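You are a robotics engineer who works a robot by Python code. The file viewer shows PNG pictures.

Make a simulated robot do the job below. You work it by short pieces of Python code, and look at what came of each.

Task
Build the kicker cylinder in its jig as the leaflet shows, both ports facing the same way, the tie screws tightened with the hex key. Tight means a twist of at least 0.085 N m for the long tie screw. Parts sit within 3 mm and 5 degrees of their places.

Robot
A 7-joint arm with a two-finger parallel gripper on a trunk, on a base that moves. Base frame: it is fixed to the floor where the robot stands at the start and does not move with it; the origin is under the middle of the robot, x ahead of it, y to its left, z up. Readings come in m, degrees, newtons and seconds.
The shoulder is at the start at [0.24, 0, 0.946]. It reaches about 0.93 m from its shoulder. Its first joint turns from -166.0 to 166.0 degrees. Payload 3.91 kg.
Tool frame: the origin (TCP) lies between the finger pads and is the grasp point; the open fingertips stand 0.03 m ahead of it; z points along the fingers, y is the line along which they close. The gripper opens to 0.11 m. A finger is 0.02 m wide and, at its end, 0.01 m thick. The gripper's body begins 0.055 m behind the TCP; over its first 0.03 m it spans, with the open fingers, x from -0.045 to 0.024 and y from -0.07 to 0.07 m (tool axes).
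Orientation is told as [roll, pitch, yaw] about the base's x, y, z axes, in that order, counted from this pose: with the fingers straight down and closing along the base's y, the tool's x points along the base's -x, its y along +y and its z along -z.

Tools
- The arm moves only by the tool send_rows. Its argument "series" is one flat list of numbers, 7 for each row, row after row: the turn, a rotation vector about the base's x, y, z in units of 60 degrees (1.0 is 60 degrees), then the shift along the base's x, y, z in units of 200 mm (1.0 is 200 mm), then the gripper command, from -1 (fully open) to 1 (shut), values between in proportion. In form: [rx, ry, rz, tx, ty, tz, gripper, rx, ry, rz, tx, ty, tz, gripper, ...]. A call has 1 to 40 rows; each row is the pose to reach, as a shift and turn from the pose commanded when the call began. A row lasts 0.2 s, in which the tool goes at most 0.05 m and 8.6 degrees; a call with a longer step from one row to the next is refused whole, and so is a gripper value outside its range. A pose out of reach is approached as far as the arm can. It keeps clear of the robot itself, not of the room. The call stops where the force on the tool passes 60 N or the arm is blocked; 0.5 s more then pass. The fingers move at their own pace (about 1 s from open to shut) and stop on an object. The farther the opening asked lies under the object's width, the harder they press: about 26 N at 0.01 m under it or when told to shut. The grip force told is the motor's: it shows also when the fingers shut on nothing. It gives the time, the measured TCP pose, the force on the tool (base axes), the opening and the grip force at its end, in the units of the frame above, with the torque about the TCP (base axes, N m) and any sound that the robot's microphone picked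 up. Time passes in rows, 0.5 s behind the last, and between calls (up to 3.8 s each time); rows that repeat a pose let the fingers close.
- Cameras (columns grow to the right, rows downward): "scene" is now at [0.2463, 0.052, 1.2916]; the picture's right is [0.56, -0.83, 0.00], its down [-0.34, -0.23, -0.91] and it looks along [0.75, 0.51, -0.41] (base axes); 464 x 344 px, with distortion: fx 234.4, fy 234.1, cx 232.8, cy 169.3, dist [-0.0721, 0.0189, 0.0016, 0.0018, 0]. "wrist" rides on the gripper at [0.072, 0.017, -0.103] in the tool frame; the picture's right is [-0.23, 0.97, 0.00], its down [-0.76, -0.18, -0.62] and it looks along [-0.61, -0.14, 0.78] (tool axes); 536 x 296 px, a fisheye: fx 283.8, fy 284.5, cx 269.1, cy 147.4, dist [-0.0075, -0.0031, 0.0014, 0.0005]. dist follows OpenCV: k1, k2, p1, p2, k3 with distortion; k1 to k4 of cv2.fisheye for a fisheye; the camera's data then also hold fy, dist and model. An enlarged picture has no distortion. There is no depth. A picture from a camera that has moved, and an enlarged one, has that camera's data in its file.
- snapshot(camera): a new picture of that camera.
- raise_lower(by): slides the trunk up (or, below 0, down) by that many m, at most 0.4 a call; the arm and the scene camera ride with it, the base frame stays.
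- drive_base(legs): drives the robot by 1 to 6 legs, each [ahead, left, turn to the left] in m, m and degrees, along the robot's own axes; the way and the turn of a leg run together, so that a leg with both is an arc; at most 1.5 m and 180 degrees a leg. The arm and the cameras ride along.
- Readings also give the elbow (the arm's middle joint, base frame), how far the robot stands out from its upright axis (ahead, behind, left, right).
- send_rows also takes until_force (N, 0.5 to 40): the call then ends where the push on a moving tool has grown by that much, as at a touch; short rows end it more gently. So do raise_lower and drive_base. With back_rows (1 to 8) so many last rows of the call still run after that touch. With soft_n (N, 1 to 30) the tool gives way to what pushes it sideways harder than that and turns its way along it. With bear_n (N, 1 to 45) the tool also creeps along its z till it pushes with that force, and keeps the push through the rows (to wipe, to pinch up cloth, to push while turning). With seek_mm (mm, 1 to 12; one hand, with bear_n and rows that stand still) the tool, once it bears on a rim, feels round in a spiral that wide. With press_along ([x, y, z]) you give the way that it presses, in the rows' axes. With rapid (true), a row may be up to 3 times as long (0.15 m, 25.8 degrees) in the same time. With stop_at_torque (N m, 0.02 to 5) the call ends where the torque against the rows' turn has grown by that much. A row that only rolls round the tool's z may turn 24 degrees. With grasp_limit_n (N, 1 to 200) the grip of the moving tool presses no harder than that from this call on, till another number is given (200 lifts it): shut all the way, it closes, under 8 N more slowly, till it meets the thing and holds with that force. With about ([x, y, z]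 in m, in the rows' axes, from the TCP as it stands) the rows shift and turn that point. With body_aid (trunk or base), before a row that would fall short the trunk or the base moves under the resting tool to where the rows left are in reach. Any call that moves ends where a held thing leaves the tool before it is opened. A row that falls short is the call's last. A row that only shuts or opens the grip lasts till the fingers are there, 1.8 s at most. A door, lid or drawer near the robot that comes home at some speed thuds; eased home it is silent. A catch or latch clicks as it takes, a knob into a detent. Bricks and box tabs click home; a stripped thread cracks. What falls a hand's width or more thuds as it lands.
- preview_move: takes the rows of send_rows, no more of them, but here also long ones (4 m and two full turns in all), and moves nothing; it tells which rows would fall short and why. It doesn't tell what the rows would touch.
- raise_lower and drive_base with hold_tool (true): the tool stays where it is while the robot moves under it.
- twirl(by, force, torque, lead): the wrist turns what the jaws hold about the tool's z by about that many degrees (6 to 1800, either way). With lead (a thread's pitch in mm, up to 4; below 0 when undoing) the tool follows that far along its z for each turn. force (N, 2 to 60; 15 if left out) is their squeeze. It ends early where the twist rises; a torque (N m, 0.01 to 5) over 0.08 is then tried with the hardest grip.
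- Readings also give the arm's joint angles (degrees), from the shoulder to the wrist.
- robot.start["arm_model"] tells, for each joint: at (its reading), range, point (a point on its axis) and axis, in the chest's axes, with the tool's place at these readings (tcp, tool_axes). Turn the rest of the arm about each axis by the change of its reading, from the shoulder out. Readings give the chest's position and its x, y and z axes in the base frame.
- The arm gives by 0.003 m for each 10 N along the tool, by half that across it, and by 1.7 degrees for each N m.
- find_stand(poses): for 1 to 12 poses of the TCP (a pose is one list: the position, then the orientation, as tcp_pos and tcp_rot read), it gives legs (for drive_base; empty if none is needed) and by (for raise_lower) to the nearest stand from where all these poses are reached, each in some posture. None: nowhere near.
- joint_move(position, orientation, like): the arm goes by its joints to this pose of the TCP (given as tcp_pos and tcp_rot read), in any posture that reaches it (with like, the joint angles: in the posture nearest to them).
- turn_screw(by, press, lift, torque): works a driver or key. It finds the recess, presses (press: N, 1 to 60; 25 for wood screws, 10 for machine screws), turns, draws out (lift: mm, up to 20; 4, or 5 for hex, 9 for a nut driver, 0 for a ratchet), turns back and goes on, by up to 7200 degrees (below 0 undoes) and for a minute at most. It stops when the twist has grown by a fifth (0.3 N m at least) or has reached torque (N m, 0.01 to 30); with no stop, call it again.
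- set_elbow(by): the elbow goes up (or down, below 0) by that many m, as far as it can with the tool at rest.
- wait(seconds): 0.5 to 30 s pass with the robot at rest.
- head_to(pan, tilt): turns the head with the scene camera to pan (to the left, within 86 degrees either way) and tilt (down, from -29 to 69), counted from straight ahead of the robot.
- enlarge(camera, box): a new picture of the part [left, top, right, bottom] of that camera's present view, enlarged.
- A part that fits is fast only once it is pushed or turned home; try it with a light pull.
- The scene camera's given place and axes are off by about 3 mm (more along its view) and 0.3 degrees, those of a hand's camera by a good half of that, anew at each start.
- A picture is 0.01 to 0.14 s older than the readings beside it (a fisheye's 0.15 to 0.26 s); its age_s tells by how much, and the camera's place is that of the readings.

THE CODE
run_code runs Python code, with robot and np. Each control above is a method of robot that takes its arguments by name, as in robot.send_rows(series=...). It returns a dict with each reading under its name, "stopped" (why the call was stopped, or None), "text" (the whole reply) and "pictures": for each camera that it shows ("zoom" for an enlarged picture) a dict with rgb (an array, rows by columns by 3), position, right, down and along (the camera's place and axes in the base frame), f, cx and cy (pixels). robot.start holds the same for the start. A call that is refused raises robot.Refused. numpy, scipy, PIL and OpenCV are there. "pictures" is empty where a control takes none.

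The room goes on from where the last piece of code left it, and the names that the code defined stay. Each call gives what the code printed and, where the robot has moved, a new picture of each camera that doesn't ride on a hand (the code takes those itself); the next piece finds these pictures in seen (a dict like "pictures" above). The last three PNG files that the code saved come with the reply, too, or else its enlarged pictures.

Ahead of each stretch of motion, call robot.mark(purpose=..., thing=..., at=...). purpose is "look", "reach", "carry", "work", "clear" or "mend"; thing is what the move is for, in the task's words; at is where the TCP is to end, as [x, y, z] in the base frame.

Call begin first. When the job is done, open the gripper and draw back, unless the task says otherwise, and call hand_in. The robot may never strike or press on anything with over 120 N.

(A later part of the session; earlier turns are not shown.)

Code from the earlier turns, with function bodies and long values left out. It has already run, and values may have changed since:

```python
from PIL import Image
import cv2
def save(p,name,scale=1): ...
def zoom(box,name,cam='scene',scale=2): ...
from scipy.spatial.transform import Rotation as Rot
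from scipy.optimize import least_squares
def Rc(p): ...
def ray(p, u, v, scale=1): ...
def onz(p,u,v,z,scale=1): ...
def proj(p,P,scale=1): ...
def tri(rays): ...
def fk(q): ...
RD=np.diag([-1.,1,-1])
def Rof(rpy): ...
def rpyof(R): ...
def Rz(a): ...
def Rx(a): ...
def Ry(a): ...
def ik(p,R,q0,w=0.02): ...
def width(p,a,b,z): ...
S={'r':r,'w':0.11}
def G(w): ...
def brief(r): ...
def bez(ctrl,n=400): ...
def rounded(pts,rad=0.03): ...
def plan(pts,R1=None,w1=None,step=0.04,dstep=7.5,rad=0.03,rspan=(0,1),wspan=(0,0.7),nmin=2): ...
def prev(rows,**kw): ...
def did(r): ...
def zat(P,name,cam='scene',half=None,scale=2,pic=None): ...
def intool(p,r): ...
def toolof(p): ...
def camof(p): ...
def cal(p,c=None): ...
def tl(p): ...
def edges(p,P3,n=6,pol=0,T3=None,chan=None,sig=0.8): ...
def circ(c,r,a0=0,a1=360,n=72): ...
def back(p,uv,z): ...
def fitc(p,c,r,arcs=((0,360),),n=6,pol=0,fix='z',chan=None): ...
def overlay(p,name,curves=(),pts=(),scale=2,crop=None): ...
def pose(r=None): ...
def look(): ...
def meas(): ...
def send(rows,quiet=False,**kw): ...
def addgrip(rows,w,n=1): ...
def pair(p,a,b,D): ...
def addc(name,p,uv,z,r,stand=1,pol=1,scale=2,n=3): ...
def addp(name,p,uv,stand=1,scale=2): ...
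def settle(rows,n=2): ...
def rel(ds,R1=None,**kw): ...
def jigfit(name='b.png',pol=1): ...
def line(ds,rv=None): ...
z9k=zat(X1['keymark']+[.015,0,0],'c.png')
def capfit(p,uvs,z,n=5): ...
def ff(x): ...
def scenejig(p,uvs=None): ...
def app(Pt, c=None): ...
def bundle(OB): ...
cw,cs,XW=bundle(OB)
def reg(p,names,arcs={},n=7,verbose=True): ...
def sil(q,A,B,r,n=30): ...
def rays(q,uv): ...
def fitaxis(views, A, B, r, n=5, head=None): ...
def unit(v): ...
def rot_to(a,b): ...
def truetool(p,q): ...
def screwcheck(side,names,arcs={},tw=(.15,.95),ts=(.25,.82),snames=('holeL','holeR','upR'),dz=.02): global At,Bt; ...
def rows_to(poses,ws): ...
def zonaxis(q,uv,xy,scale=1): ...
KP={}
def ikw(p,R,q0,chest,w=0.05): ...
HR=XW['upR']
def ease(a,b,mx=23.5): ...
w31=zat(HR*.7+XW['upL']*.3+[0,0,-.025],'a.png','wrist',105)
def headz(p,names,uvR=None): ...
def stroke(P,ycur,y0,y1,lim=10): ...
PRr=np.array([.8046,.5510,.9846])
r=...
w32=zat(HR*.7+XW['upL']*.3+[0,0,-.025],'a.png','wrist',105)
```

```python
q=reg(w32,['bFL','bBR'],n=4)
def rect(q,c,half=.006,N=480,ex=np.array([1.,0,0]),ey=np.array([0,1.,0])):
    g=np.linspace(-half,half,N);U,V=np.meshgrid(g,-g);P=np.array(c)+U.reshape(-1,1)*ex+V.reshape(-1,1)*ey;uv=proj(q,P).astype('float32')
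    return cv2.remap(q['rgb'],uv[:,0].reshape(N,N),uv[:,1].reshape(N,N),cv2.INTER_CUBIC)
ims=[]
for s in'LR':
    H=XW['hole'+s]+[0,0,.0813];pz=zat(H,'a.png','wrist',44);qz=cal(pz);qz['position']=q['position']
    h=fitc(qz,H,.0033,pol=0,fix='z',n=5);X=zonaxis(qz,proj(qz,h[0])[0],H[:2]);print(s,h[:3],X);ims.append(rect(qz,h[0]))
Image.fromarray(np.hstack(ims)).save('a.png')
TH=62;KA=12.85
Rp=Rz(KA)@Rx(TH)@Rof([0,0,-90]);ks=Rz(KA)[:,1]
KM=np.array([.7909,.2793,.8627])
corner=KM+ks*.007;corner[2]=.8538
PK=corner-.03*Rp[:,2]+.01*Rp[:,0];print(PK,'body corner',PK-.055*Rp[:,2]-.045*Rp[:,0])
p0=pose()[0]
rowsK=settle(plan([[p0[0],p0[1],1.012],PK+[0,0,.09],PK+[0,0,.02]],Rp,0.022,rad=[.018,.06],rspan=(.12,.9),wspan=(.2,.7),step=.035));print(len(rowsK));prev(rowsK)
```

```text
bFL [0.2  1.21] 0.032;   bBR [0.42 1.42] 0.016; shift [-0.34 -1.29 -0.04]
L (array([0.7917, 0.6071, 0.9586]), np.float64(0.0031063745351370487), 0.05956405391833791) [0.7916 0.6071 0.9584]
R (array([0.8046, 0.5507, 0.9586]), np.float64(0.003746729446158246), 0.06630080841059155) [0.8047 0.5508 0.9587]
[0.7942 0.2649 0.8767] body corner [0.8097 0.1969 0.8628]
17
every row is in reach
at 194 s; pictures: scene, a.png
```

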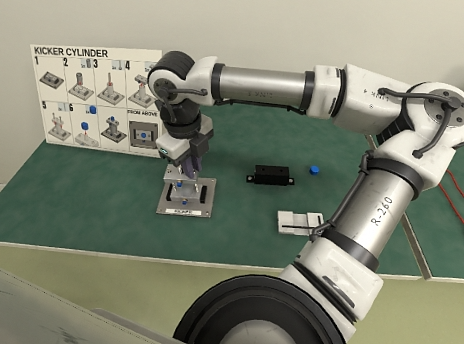

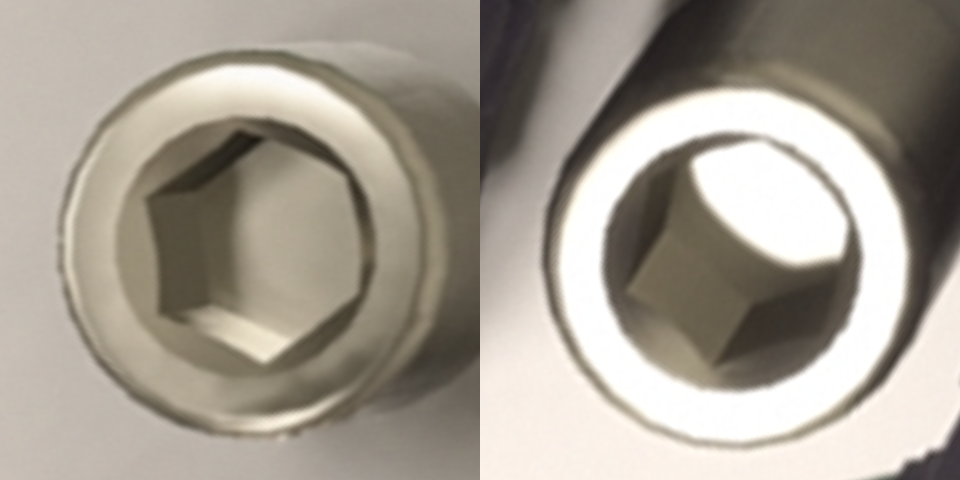

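```python
robot.mark(purpose='reach',thing='hex key',at=list(PK))
r=send(rowsK,grasp_limit_n=200)
w33=look();save(w33,'a.png',2);w33k=zat(KM+ks*.02,'b.png','wrist',70);z33=zat(KM+[.015,-.02,.01],'c.png',half=50)
```

```text
time_s: 197.3 | tcp_pos: [0.7979, 0.2621, 0.8966] | tcp_rot: [-0.2, 61.7, -77.5] | wrist_force: [-0.4, 0.1, -0.8] | mean force: [0.19, -0.16, -0.39] | ft_torque: [0.02, -0.01, 0.04] | gripper_width: 0.0221 | grasp_force: 0.1 | joint angles: [96.5, 57.1, -81.3, 119.4, -53.3, 98.9, -69.5] | elbow: [0.4987, 0.0362, 0.8716] | joints allow a turn about the tool's z of: [210.0, -110.0] | chest position: [0.4029, 0.3427, 1.0643]
   cam-tool [0.7968 0.2644 0.8976] [ -0.31  61.68 -77.68] err mm [ 2.6 -0.5  0.9] [-0.34  0.07 -0.26]
at 197 s; pictures: scene, a.png, b.png, c.png
```

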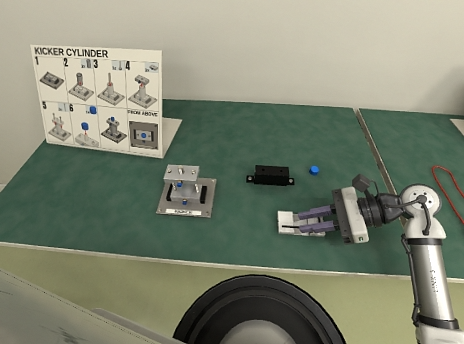

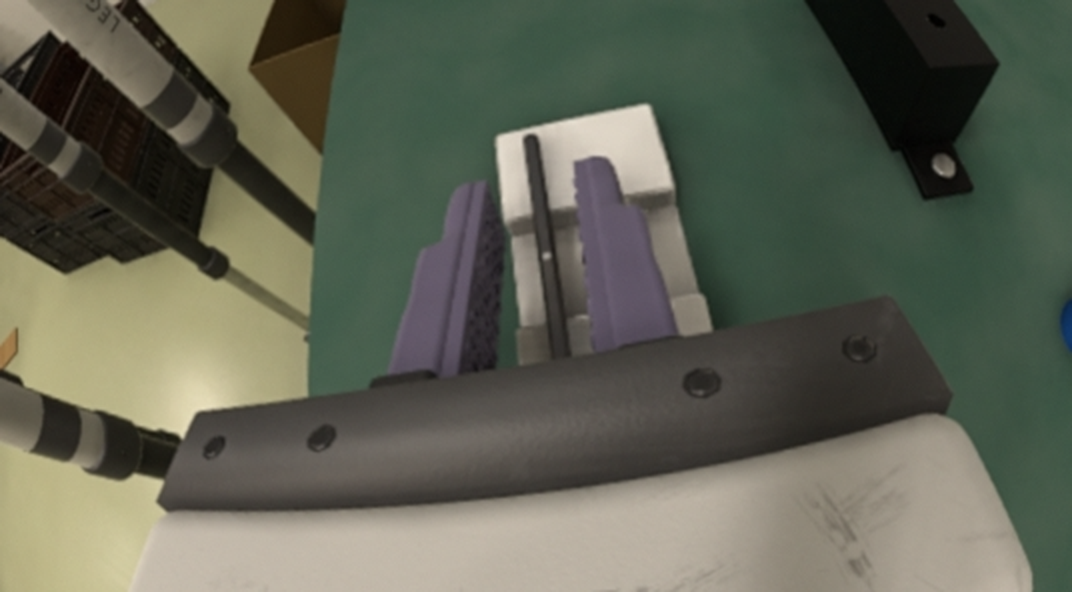

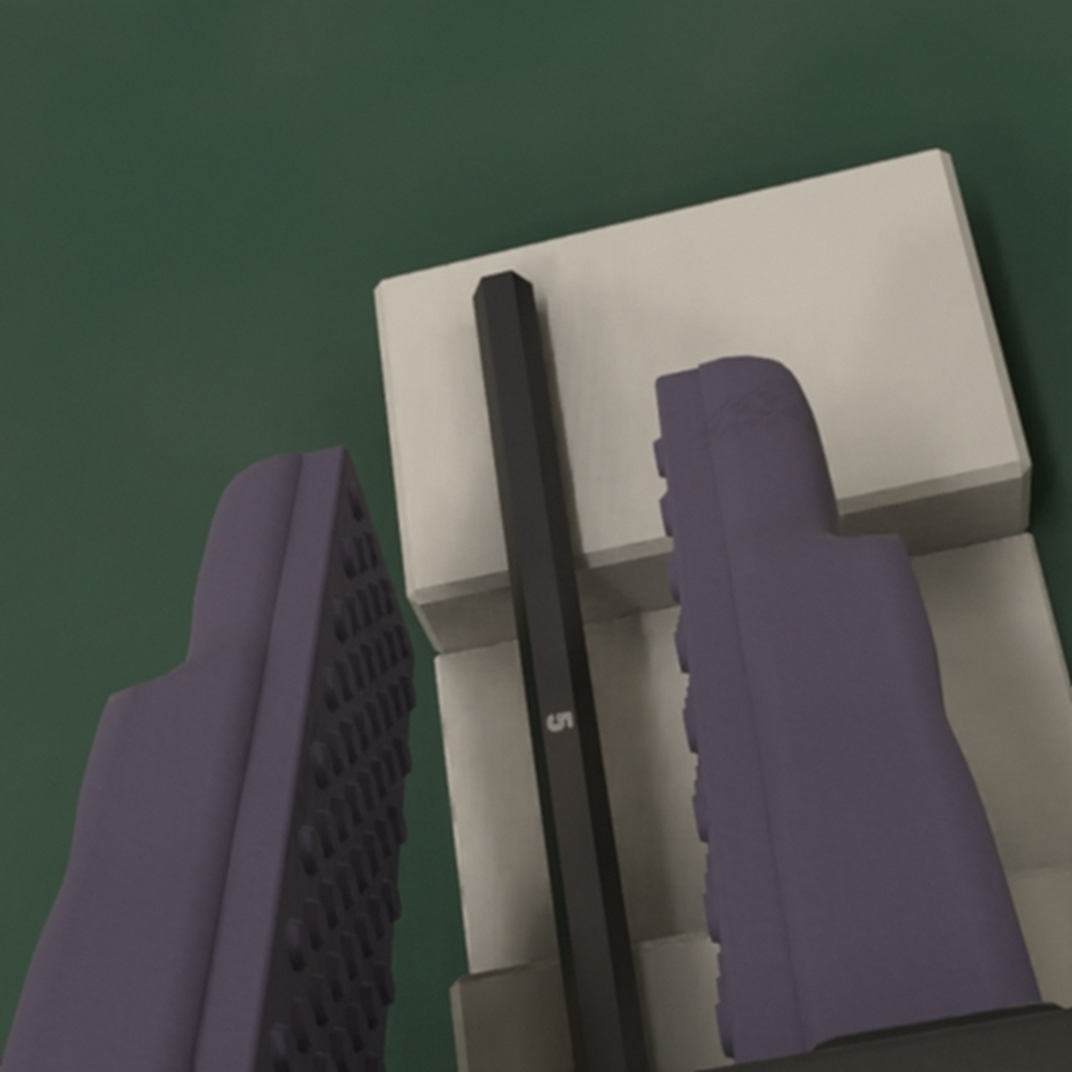

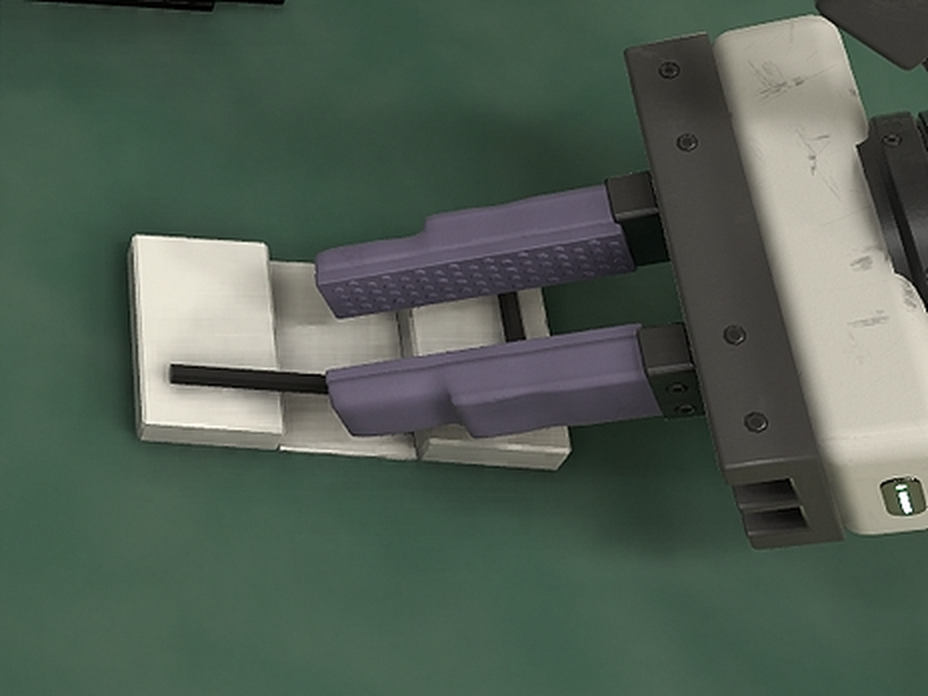

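```python
q=cal(w33k);t,R=toolof(w33k);Rk_=Rz(KA)
for nm,uv,z in[('mark',(559,722),.8652),('tiptop',(498,273),.8652),('far',(603,1060),.8652),('gapL front',(412,595),.8597),('gapL back',(1022,464),.8597),('gapR front',(457,982),.8597),('BL',(943,151),.8597),('floor',(436,655),.852),('floorB',(1030,534),.852)]:
    X=onz(q,*uv,z,2);print(nm,X,Rk_.T@(X-KM)*1000)
qs=cal(z9k)
for a,b in[((559,722),(456,432)),((943,151),(163,238)),((412,595),(360,501)),((436,655),(358,521))]:print(tri([ray(q,*a,2),ray(qs,*b,2)]))
c=t+.03*R[:,2]-.01*R[:,0];print('corner now',c,Rk_.T@(c-KM)*1000)
qs=cal(z33);overlay(qs,'a.png',[t+R@[sx*.0097,sy*.0118,.03] for sx in(1,-1) for sy in(1,-1)],scale=5,crop=(100,90,280,250))
```

```text
mark [0.7907 0.2819 0.8652] [0.3674 2.5408 2.5   ]
tiptop [0.7801 0.3285 0.8652] [ 0.3639 50.3457  2.5   ]
far [0.7972 0.2526 0.8652] [  0.2191 -27.4733   2.5   ]
gapL front [0.7743 0.2973 0.8597] [-12.2179  21.2017  -3.    ]
gapL back [0.8283 0.3098 0.8597] [43.205  21.4017 -3.    ]
gapR front [0.7831 0.2603 0.8597] [-11.8657 -16.7722  -3.    ]
BL [0.8204 0.3445 0.8597] [43.2853 57.0494 -3.    ]
floor [0.7749 0.2951 0.852 ] [-12.13    18.9841 -10.7   ]
floorB [0.8291 0.3073 0.852 ] [ 43.5066  18.8052 -10.7   ]
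(array([0.7907, 0.2803, 0.8671]), [0.0007988623781951207, 0.00079886237819487])
(array([0.82  , 0.3428, 0.8611]), [0.0006248529022613328, 0.0006248529022610393])
(array([0.774 , 0.2957, 0.8607]), [0.0010758680423893741, 0.001075868042389365])
(array([0.7743, 0.2943, 0.8518]), [0.0010041604245688558, 0.0010041604245688265])
corner now [0.792  0.2855 0.8746] [ 2.4883  5.802  11.8515]
at 197 s; pictures: a.png
```

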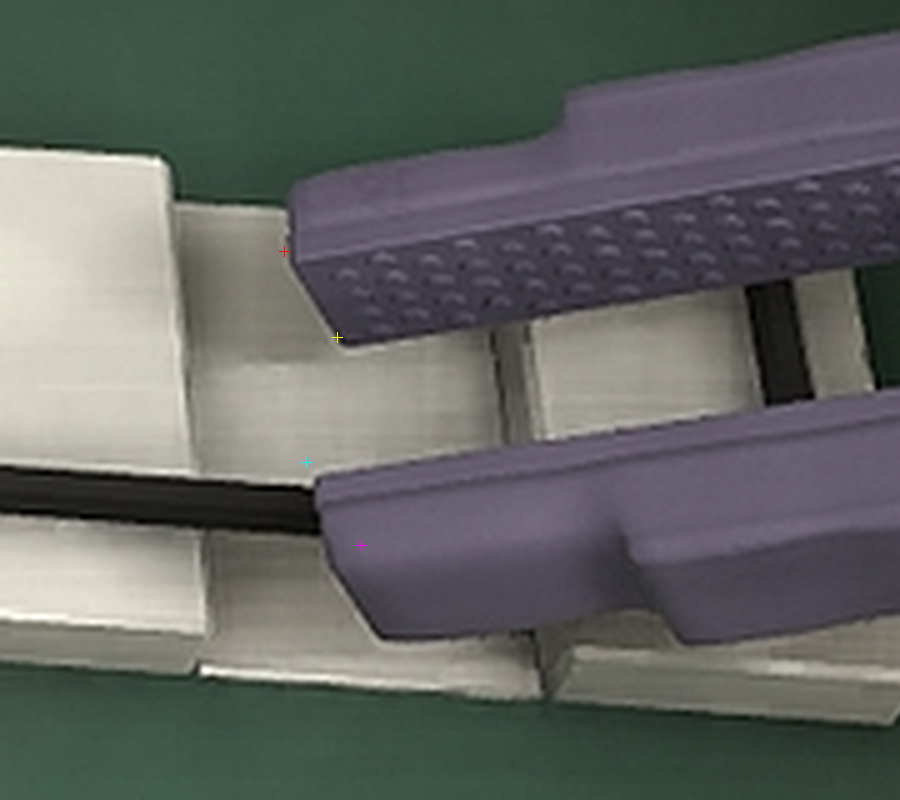

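```python
d=Rk_@[-1.4,2.5,0];S['w']=.018
r=send(line([d*.6+[0,0,-2.5],d+[0,0,-7],d+[0,0,-12],d+[0,0,-16.5],d+[0,0,-19],d+[0,0,-20]]),until_force=4)
if not r['stopped']:
    S['w']=0;r=send(line([[0,0,0]]))
PKgrasp=pose()
w34=zat(KM+ks*.02,'b.png','wrist',70);z34=zat(KM+[.015,-.02,.01],'c.png',half=50)
```

```text
time_s: 198.9 | tcp_pos: [0.7921, 0.2652, 0.8767] | tcp_rot: [-0.2, 61.7, -77.5] | wrist_force: [-0.7, 0.4, 0.3] | ft_torque: [0.0, 0.01, -0.01] | gripper_width: 0.0184 | grasp_force: 0.3 | joint angles: [98.3, 55.3, -84.1, 119.6, -56.0, 99.2, -71.2] | elbow: [0.492, 0.0406, 0.8621] | joints allow a turn about the tool's z of: [230.0, -110.0] | chest position: [0.4029, 0.3427, 1.0643]
   cam-tool [0.7924 0.267  0.8764] [ -0.29  61.73 -77.66] err mm [ 0.1 -0.  -0.3] [-0.3   0.07 -0.26]
time_s: 199.7 | tcp_pos: [0.792, 0.2658, 0.8767] | tcp_rot: [-0.2, 61.7, -77.5] | wrist_force: [-0.4, 0.3, 0.3] | mean force: [0.15, -0.01, -0.68] | ft_torque: [-0.01, 0.01, -0.04] | gripper_width: 0.005 | grasp_force: 26.2 | joint angles: [98.1, 55.3, -84.1, 119.4, -56.0, 99.1, -71.2] | elbow: [0.4929, 0.0387, 0.8632] | joints allow a turn about the tool's z of: [230.0, -110.0] | chest position: [0.403, 0.3427, 1.0643]
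   cam-tool [0.7927 0.2671 0.8769] [ -0.33  61.81 -77.68] err mm [0.4 0.1 0.2] [-0.22  0.11 -0.23]
at 200 s; pictures: scene, b.png, c.png
```

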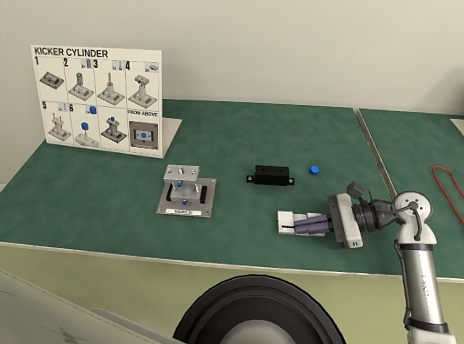

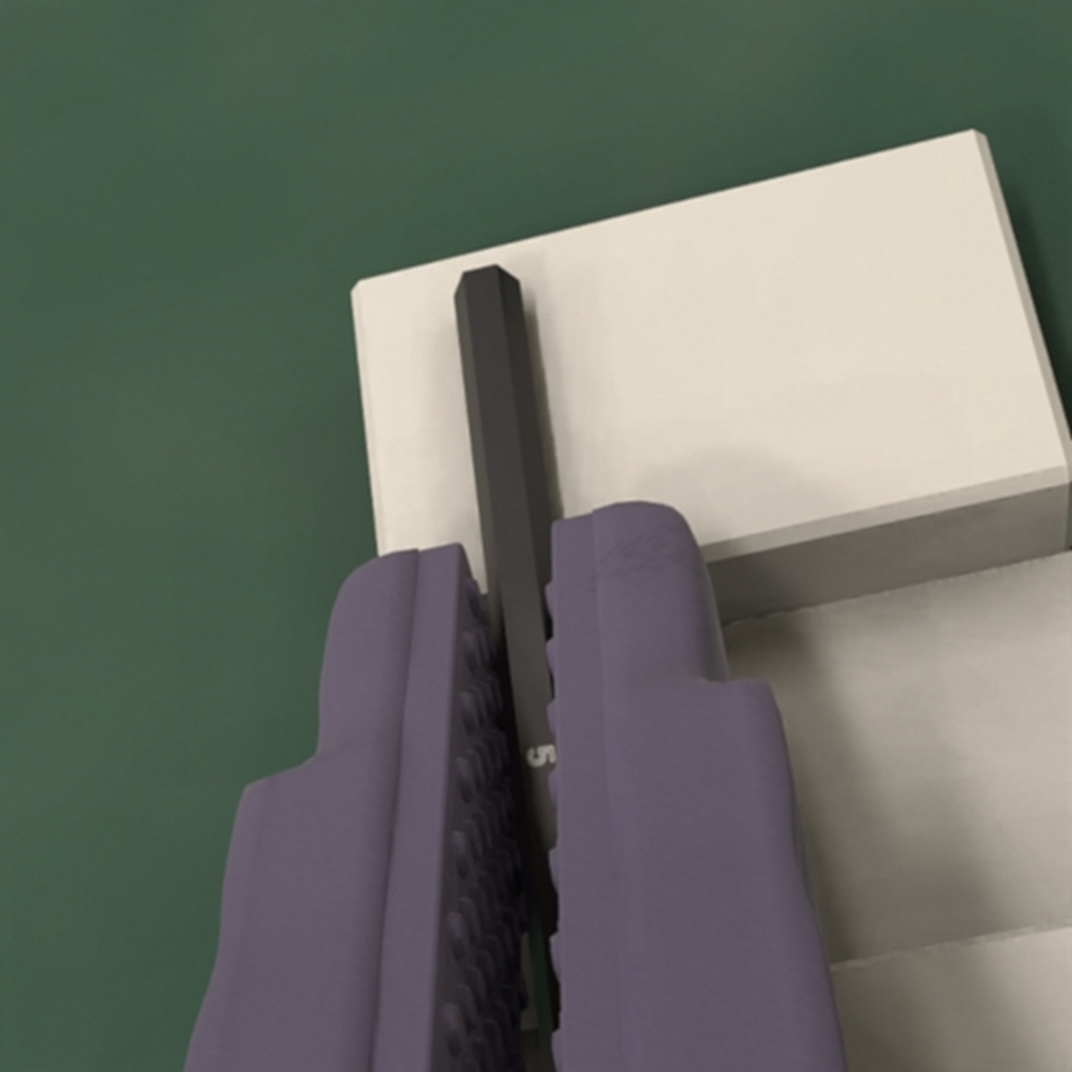

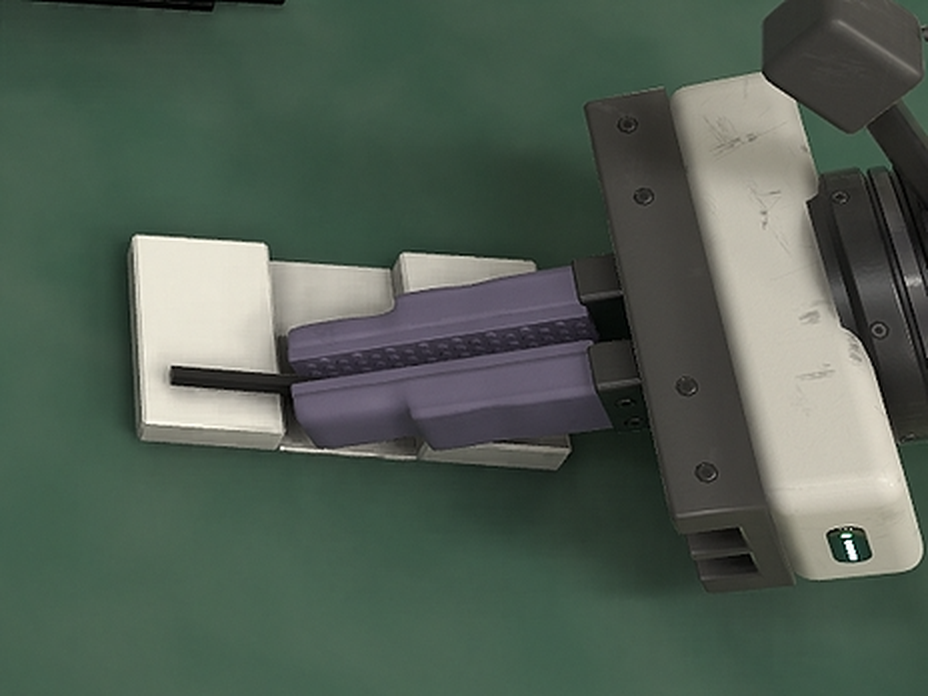

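```python
q=cal(w34);t,R=toolof(w34)
q33=cal(w33k);ref={k:onz(q33,*uv,z,2)-Rk_@[.0003,.0024,0] for k,uv,z in[('BL',(943,151),.8597),('gLb',(1022,464),.8597),('FL',(381,283),.8597)]}
ob={'BL':(978,131),'gLb':(1063,467),'FL':(359,282)}
def f(x):
    qq=dict(q);qq['position']=q['position']+x;return np.r_[np.concatenate([proj(qq,ref[k],2)[0]-ob[k] for k in ob])/2,x/.001]
s=least_squares(f,np.zeros(3),x_scale=1e-3);print(s.x*1000,s.fun.round(1));q['position']=q['position']+s.x;t=t+s.x
tip=onz(q,481,267,.8652,2)-[0,0,.0025];mk=onz(q,541,756,.8652,2)-[0,0,.0025];print(tip,mk,Rk_.T@(tip-mk)*1000)
Kt=R.T@(tip-t);Kd=R.T@unit(tip-mk);print(Kt*1000,Kd,np.degrees(np.arctan2(Kd[0],Kd[2])));KGR=(t.copy(),R.copy(),tip.copy())
def simrows(rows,q0,p0,R0,chest,about=None):
    Rb=Rz(-.7);q=np.array(q0,float);out=[];last=np.zeros(6)
    for row in rows:
        for f_ in(.25,.5,.75,1):
            x=last+(row[:6]-last)*f_;Q=Rot.from_rotvec(x[:3]*60,degrees=True).as_matrix();p=p0+x[3:]*.2+(0 if about is None else about-Q@about);Rr=Rb.T@Q@R0;p=Rb.T@(p-chest)
            for it in range(2):
                a,b,_=fk(q);Jm=[]
                for i in range(7):
                    dq=q.copy();dq[i]+=.01;a2,b2,_=fk(dq);Jm.append(np.r_[a2-a,Rot.from_matrix(b2@b.T).as_rotvec()]/.01)
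                q=q+np.linalg.pinv(np.array(Jm).T)@np.r_[p-a,Rot.from_matrix(Rr@b.T).as_rotvec()]
        last=row[:6];pts=fk(q)[2]@Rb.T+chest;out.append((q.copy(),pts[3],pts[5]))
    return out
ch=np.array(S['r']['chest position'])
o=simrows(rowsK,[31.3,107.7,-77.4,126.2,-68.6,89.8,25.2],PRr,Rof([0,0,-109]),ch);print('check',o[-1][0].round(0),o[-1][1])
def Rkey(y): # key upright, tool y at azimuth y+90
    R0=Rz(y)@Ry(-28)@RD;return rot_to(R0@Kd,[0,0,-1])@R0
HD={'L':np.array([.7916,.6074,.9586]),'R':np.array([.8046,.5508,.9587])}
R1=Rkey(6);P1=HD['L']+[0,0,.007]-R1@Kt;p0=pose()[0];print(P1)
rowsC=settle(plan([p0+[0,0,.06],[.80,.42,1.06],P1+[0,0,.035],P1],R1,rad=[.035,.08,.02],rspan=(.08,.9),step=.035,dstep=8))
for x in simrows(rowsC,S['r']['joint angles'],*pose(),ch)[::2]:print(x[0].round(0),x[1].round(3),x[2].round(3))
prev(rowsC)
```

```text
[ 1.1876 -2.337  -0.3708] [-1.1  0.3  1.8 -0.3 -0.7  0.4  1.2 -2.3 -0.4]
[0.78   0.3258 0.8627] [0.7903 0.2789 0.8627] [ 0.3744 48.0328  0.    ]
[17.3718 -0.2069 61.7386] [0.4724 0.0037 0.8814] 28.187598607675397
check [ 94.  46. -73. 120. -58. 108. -63.] [0.5155 0.0722 0.8231]
[0.7778 0.6064 1.0282]
[ 98.  56. -84. 120. -55.  99. -71.] [0.493 0.041 0.864] [0.833 0.091 0.978]
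[ 95.  59. -78. 121. -51.  99. -68.] [0.506 0.027 0.885] [0.834 0.096 1.022]
[ 87.  65. -71. 126. -52.  98. -70.] [0.548 0.012 0.922] [0.839 0.145 1.091]
[ 79.  72. -65. 130. -54.  96. -71.] [0.597 0.007 0.964] [0.835 0.208 1.148]
[ 70.  80. -60. 133. -57.  95. -72.] [0.65  0.015 1.016] [0.824 0.274 1.199]
[ 61.  88. -56. 134. -60.  94. -72.] [0.701 0.039 1.072] [0.803 0.344 1.237]
[ 51.  97. -56. 135. -65.  94. -72.] [0.745 0.08  1.127] [0.774 0.416 1.256]
[ 41. 105. -58. 136. -71.  94. -72.] [0.777 0.135 1.178] [0.739 0.486 1.258]
[ 30. 114. -63. 135. -78.  94. -73.] [0.795 0.202 1.226] [0.701 0.55  1.25 ]
[ 21. 118. -70. 133. -83.  93. -71.] [0.804 0.257 1.247] [0.681 0.597 1.229]
[ 20. 118. -73. 134. -85.  92. -69.] [0.808 0.26  1.241] [0.681 0.597 1.209]
[ 20. 118. -73. 134. -85.  92. -69.] [0.808 0.26  1.241] [0.681 0.597 1.209]
every row is in reach
at 200 s; pictures: scene
```

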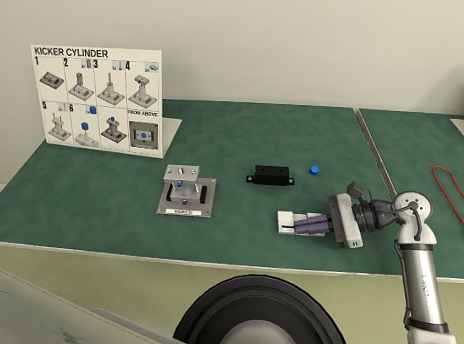

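```python
robot.mark(purpose='carry',thing='hex key',at=list(P1-[0,0,.0105]))
r=send(rowsC)
w35=zat(HD['L']*.6+HD['R']*.4+[0,0,.01],'a.png','wrist',90);w35h=zat(HD['L']+[0,0,.012],'b.png','wrist',44);z35=zat(HD['L']+[0,-.015,.005],'c.png')
```

```text
time_s: 204.4 | tcp_pos: [0.7763, 0.6058, 1.03] | tcp_rot: [-0.3, -28.1, 6.1] | wrist_force: [0.6, 0.3, -0.6] | mean force: [0.69, -0.15, -0.5] | ft_torque: [0.0, 0.0, 0.0] | gripper_width: 0.005 | grasp_force: 25.8 | joint angles: [19.2, 114.4, -71.4, 134.5, -86.2, 95.9, -69.0] | elbow: [0.8217, 0.2602, 1.2214] | joints allow a turn about the tool's z of: [240.0, -100.0] | chest position: [0.4045, 0.3422, 1.0639]
   cam-tool [0.7751 0.6067 1.0297] [ -0.31 -28.19   6.25] err mm [-2.7  0.3  1.4] [-0.06 -0.01  0.1 ]
at 204 s; pictures: scene, a.png, b.png, c.png
```

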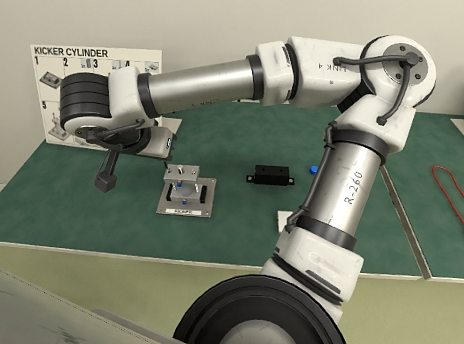

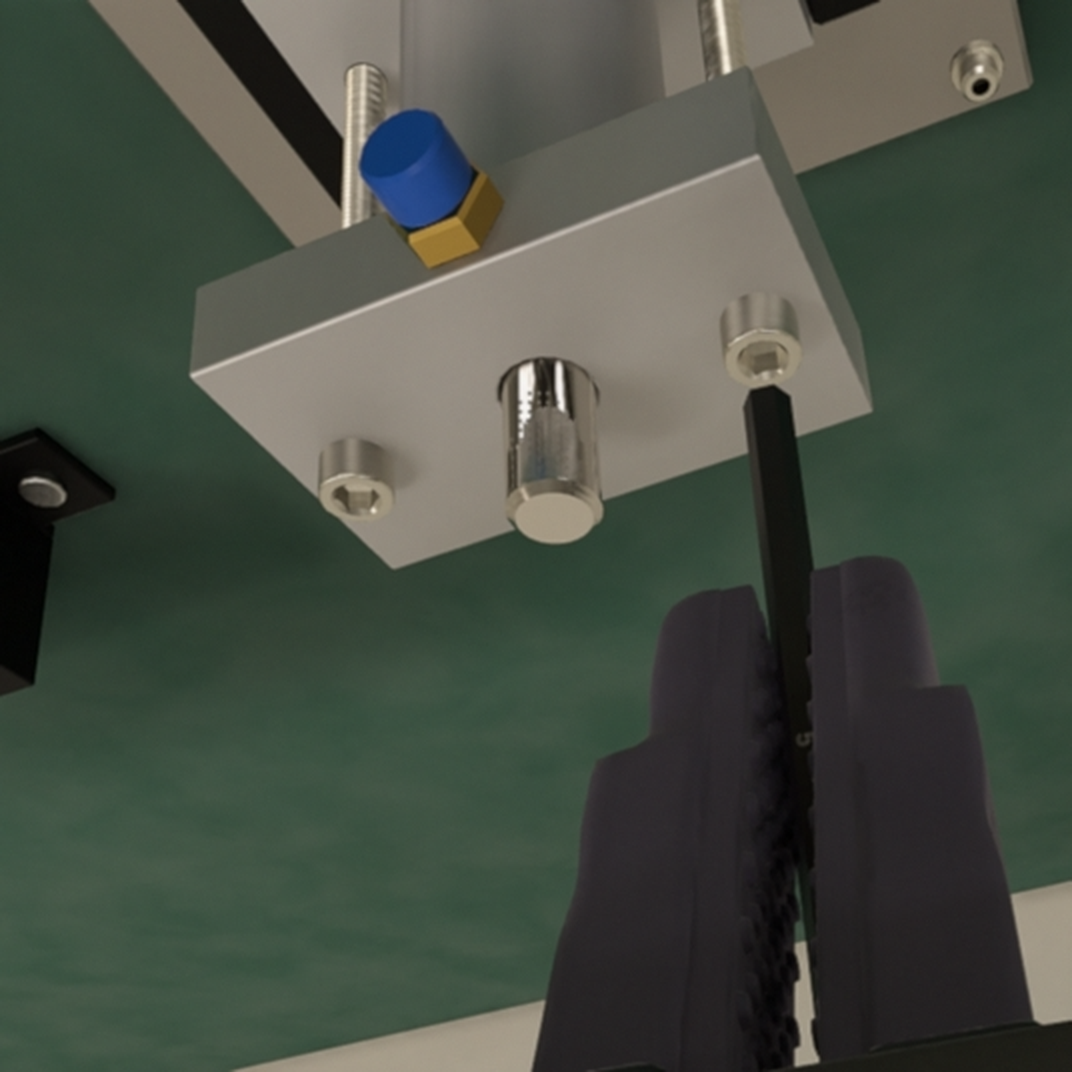

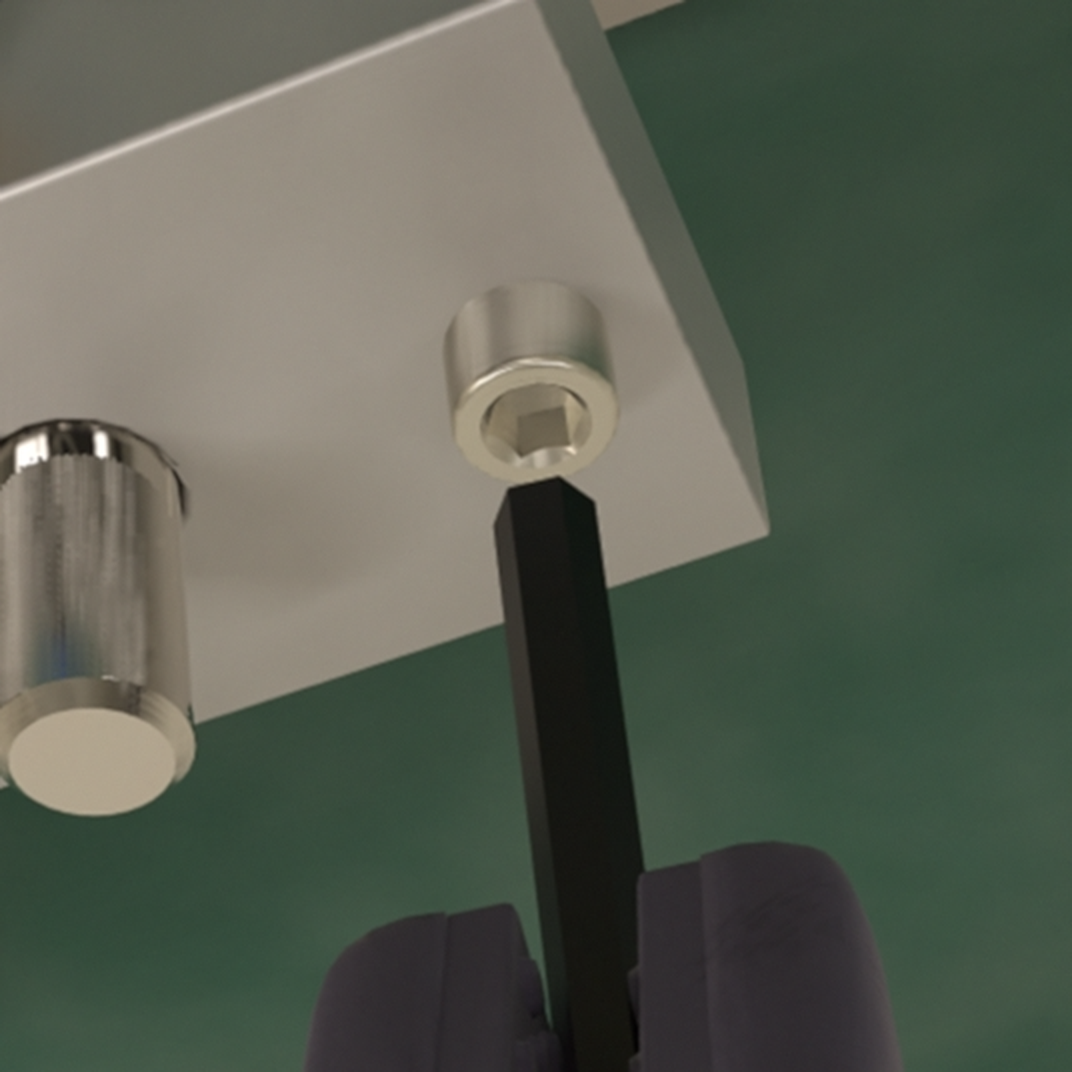

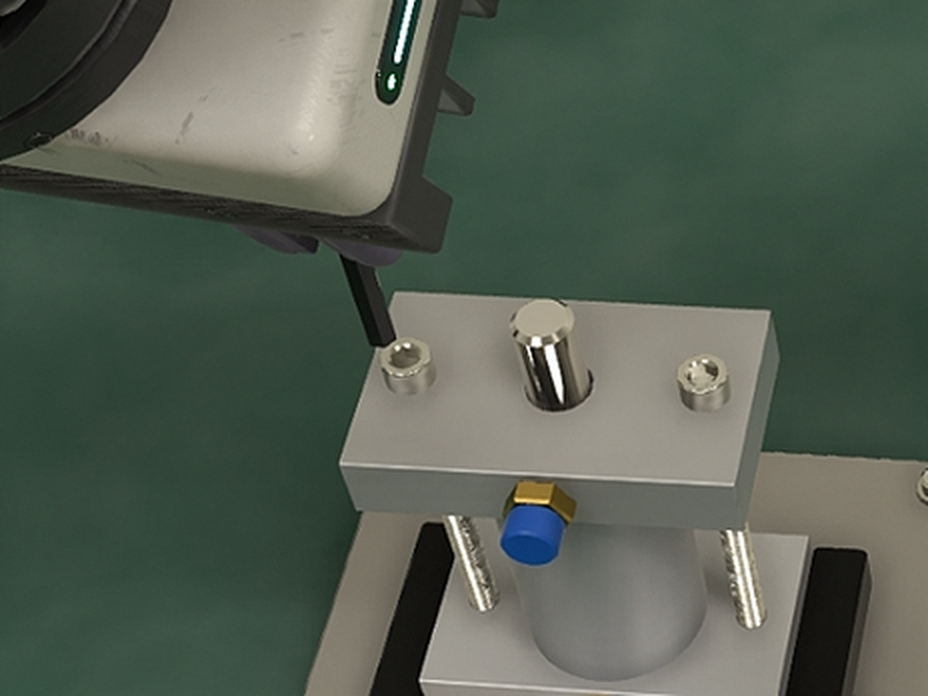

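```python
def headuv(q,s,uv=None,n=4):
    c0=HD[s] if uv is None else onz(q,*uv,HD[s][2],2)
    h=fitc(q,c0,.00328,pol=1,fix='rz',n=n);return proj(q,h[0])[0],h[2]
def regpts(items,sig=.001):
    def f(x):
        e=[]
        for q,P,uv,sg in items:
            qq=dict(q);qq['position']=q['position']+x;e+=list((proj(qq,P)[0]-uv)/sg)
        return np.r_[e,x/sig]
    s=least_squares(f,np.zeros(3),x_scale=1e-3);print('  shift',(s.x*1000).round(2),'res',s.fun.round(1));return s.x
def shifted(q,x): q=dict(q);q['position']=q['position']+x;q['shift']=x;return q
def keyhex(t,R,back=0,roll=0):
    a=R@Kd;y=unit(R[:,1]-a*(a@R[:,1]));x=np.cross(y,a);an=np.radians(np.arange(7)*60+roll)
    return t+R@Kt-a*back+.002887*(np.cos(an)[:,None]*y+np.sin(an)[:,None]*x)
w35r=zat(HD['R'],'a.png','wrist',44)
qL,qR,qa,qs=cal(w35h),cal(w35r),cal(w35),cal(z35)
uL,e1=headuv(qL,'L',(536,427));uR,e2=headuv(qR,'R',proj(qR,onz(qa,357,499,HD['R'][2],2),2)[0]);b=fitc(qa,onz(qa,982,86,.863,2),.00157,pol=1,fix='rz',n=3);print(e1,e2,b[2])
x=regpts([(qL,HD['L'],uL,.5),(qR,HD['R'],uR,.5),(qa,XW['bBL'],proj(qa,b[0])[0],.4)]);qL=shifted(qL,x);t,R=truetool(w35h,qL)
sL,e1=headuv(qs,'L',(405,355),2);sR,e2=headuv(qs,'R',(702,372),2);print(e1,e2)
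qs=shifted(qs,regpts([(qs,HD['L'],sL,.2),(qs,HD['R'],sR,.2)],.0004))
tip=t+R@Kt;print('tip',tip,(tip-HD['L'])*1000,'true-cmd',(t-pose()[0])*1000,R@Kd)
overlay(qL,'a.png',[keyhex(t,R),keyhex(t,R,.02),circ(HD['L'],.00328),circ(HD['L'],.005)],scale=5,crop=(180,130,380,330))
overlay(qs,'b.png',[keyhex(t,R),keyhex(t,R,.02),circ(HD['L'],.00328)],scale=10,crop=(150,115,240,205))
Image.fromarray(np.hstack([rect(qL,HD['L']),rect(shifted(qR,x),HD['R'])])).save('c.png')
```

```text
0.02016188914052562 0.020708792039904507 0.09237727462839353
  shift [ 0.52 -0.22 -0.18] res [ 0.   1.5 -1.  -2.8  2.   2.1  0.5 -0.2 -0.2]
0.18877348247182046 0.25686827572175613
  shift [ 0.13 -0.2  -0.18] res [ 0.6  1.6 -0.4 -1.5  0.3 -0.5 -0.5]
tip [0.7895 0.6074 0.9669] [-2.1451  0.031   8.2604] true-cmd [-2.1523  0.0719  1.2595] [ 0.0001 -0.0011 -1.    ]
at 204 s; pictures: a.png, b.png, c.png
```

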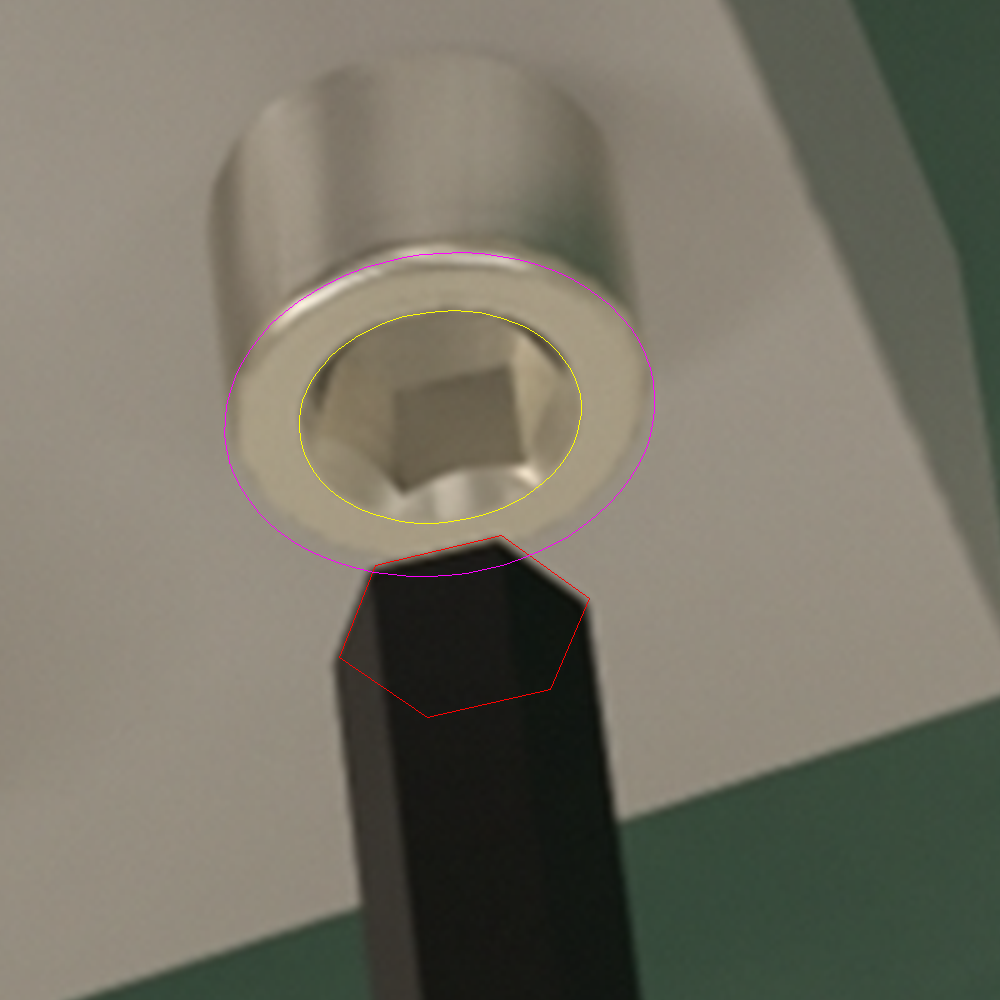

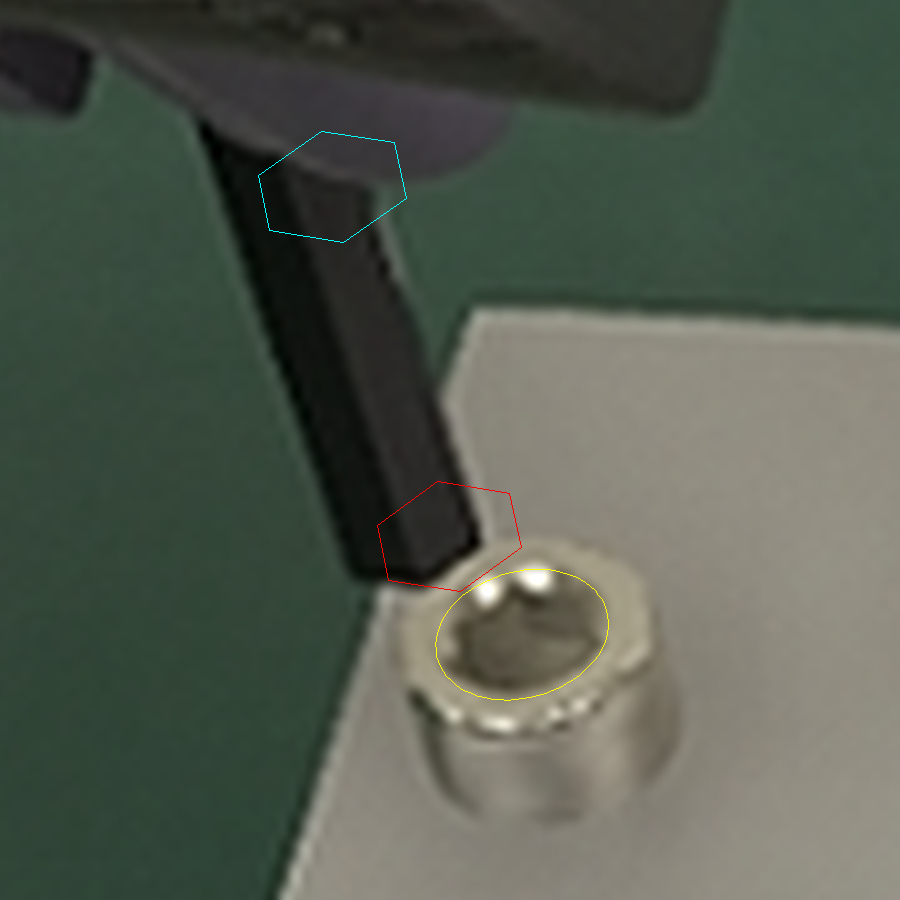

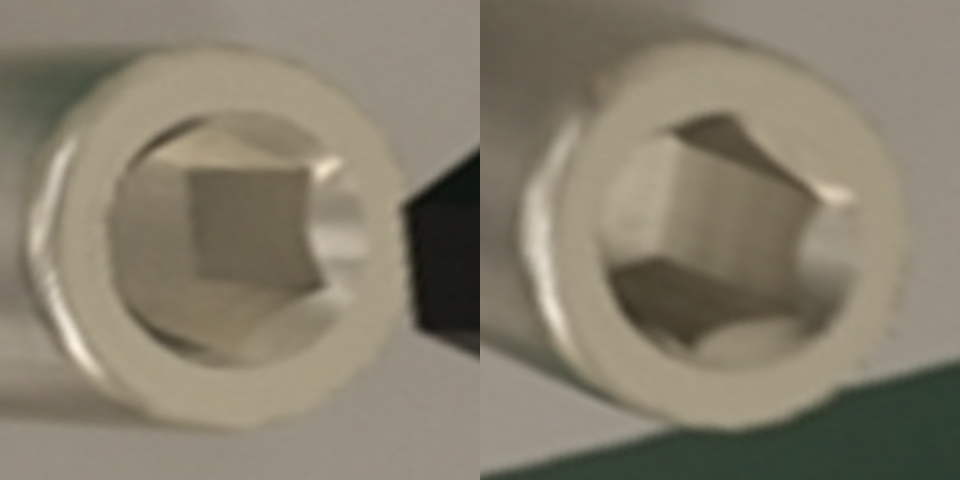

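```python
def from10(u,v,x0,y0,s=10): return ((u+.5)/s-.5+x0,(v+.5)/s-.5+y0)
# register the scene view on the heads' outer rims
q0=cal(z35)
for s_ in'LR':
    for nm,rr,dz,arc in[('bottom',.005,-.006,((150,290),)),('top',.0048,0,((-60,110),))]:
        h=fitc(q0,HD[s_]+[0,0,dz],rr,pol=0,fix='rz',n=2,arcs=arc);print(s_,nm,((h[0]-HD[s_])*1000).round(2),round(h[2],3))
qs=shifted(q0,regpts([(q0,HD['L'],from10(527,632,150,115),.1)],.0004))
hx=keyhex(t,R);print(proj(qL,hx,2).round(0),((proj(qs,hx,10))-[1500,1150]).round(0))
wv=[(494,525),(508.5,488.5),(559,476),(596,502)];sv=[(355,578),(422,587),(483,546)]
wi=[int(np.argmin(np.linalg.norm(proj(qL,hx,2)-v,axis=1))) for v in wv];si=[int(np.argmin(np.linalg.norm(proj(qs,hx,10)-[1540,1150]-v,axis=1))) for v in sv];print(wi,si)
def f(x):
    hx=keyhex(t,R,0,x[3]*1000)+x[:3]
    return np.r_[((proj(qL,hx[wi],2)-wv)/1.).ravel(),((proj(qs,hx[si],10)-[1500,1150]-sv)/3).ravel()]
s=least_squares(f,np.zeros(4),x_scale=1e-3);print(s.x*1000,s.fun.round(1))
tip2=tip+s.x[:3];print('tip-head',(tip2-HD['L'])*1000,'Kt',R.T@(tip2-t)*1000)
```

```text
L bottom [ 0.21  0.49 -6.  ] 0.104
L top [-0.13  0.26  0.  ] 0.084
R bottom [ 0.48  0.64 -6.  ] 0.112
R top [0.07 0.35 0.  ] 0.103
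  shift [-0.07 -0.11 -0.12] res [ 0.   0.  -0.2 -0.3 -0.3]
[[595. 499.]
 [560. 474.]
 [510. 486.]
 [496. 523.]
 [531. 547.]
 [580. 535.]
 [595. 499.]] [[383. 523.]
 [394. 578.]
 [466. 589.]
 [526. 545.]
 [514. 491.]
 [443. 479.]
 [383. 523.]]
[3, 2, 1, 0] [1, 2, 3]
[-2.23    0.0271  2.2824  0.3572] [ 0.3  1.1  0.1  0.2  1.   0.4 -0.3 -0.  -0.9  1.4  0.9  2.1  0.8  1. ]
tip-head [-4.3751  0.0581 10.5429] Kt [18.2449  0.0463 58.6797]
at 204 s; pictures: none, as the robot has not moved
```

```python
Kt=R.T@(tip2-t)
r=send(settle(rel([[.0042,0,-.0085]],nmin=3)))
def keycheck(s,roll=0,n=5,scene=True):
    o='R' if s=='L' else 'L'
    pa=zat(HD[s]+[0,0,.008],'a.png','wrist',44);pb=zat(HD[o],'a.png','wrist',44);qa,qb=cal(pa),cal(pb)
    t,R=toolof(pa);az=np.degrees(np.arctan2(*(qa['position']-HD[s])[1::-1]))
    h=fitc(qa,HD[s],.00328,pol=1,fix='rz',n=n,arcs=((az-80,az+80),));hb=fitc(qb,HD[o],.00328,pol=1,fix='rz',n=n+3);print('  fit',h[2],hb[2])
    x=regpts([(qa,HD[s],proj(qa,h[0])[0],.3),(qb,HD[o],proj(qb,hb[0])[0],.5)]);qa=shifted(qa,x);t=t+x
    print('tip-head',((t+R@Kt-HD[s])*1000).round(2),'true-cmd',((t-pose()[0])*1000).round(2))
    c=proj(qa,HD[s])[0];overlay(qa,'a.png',[keyhex(t,R,0,roll),circ(HD[s],.00328)],scale=5,crop=(c[0]-80,c[1]-80,c[0]+80,c[1]+80))
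    ps=zat(HD[s]*.7+HD[o]*.3,'b.png');qs=shifted(cal(ps),np.array([-.00007,-.00011,-.00012]))
    c=proj(qs,HD[s])[0];overlay(qs,'b.png',[keyhex(t,R,0,roll),circ(HD[s],.00328),keyhex(t,R,.015,roll)],scale=10,crop=(c[0]-40,c[1]-50,c[0]+40,c[1]+30))
    return t,R,qa,qs
HD['R'][2]=.9585
t,R,qa,qs=keycheck('L')
```

```text
time_s: 205.5 | tcp_pos: [0.7828, 0.6065, 1.0202] | tcp_rot: [-0.2, -28.1, 6.1] | wrist_force: [0.4, 0.5, 0.1] | mean force: [-0.24, -0.31, -0.37] | ft_torque: [-0.02, 0.02, -0.02] | gripper_width: 0.005 | grasp_force: 25.8 | joint angles: [19.3, 113.7, -73.2, 134.5, -87.9, 95.0, -69.2] | elbow: [0.8217, 0.2622, 1.2212] | joints allow a turn about the tool's z of: [240.0, -100.0] | chest position: [0.4046, 0.3422, 1.0639]
   cam-tool [0.7812 0.6066 1.0186] [ -0.17 -28.21   5.99] err mm [-0.8  0.2 -1.2] [ 0.07 -0.02 -0.09]
  fit 0.1422833955163111 0.05005769666601399
  shift [0.05 0.41 0.11] res [-2.  -6.   3.9 11.8  0.   0.4  0.1]
tip-head [ 1.25  0.72 -0.26] true-cmd [-0.73  0.64 -1.05]
at 206 s; pictures: scene, a.png, b.png
```

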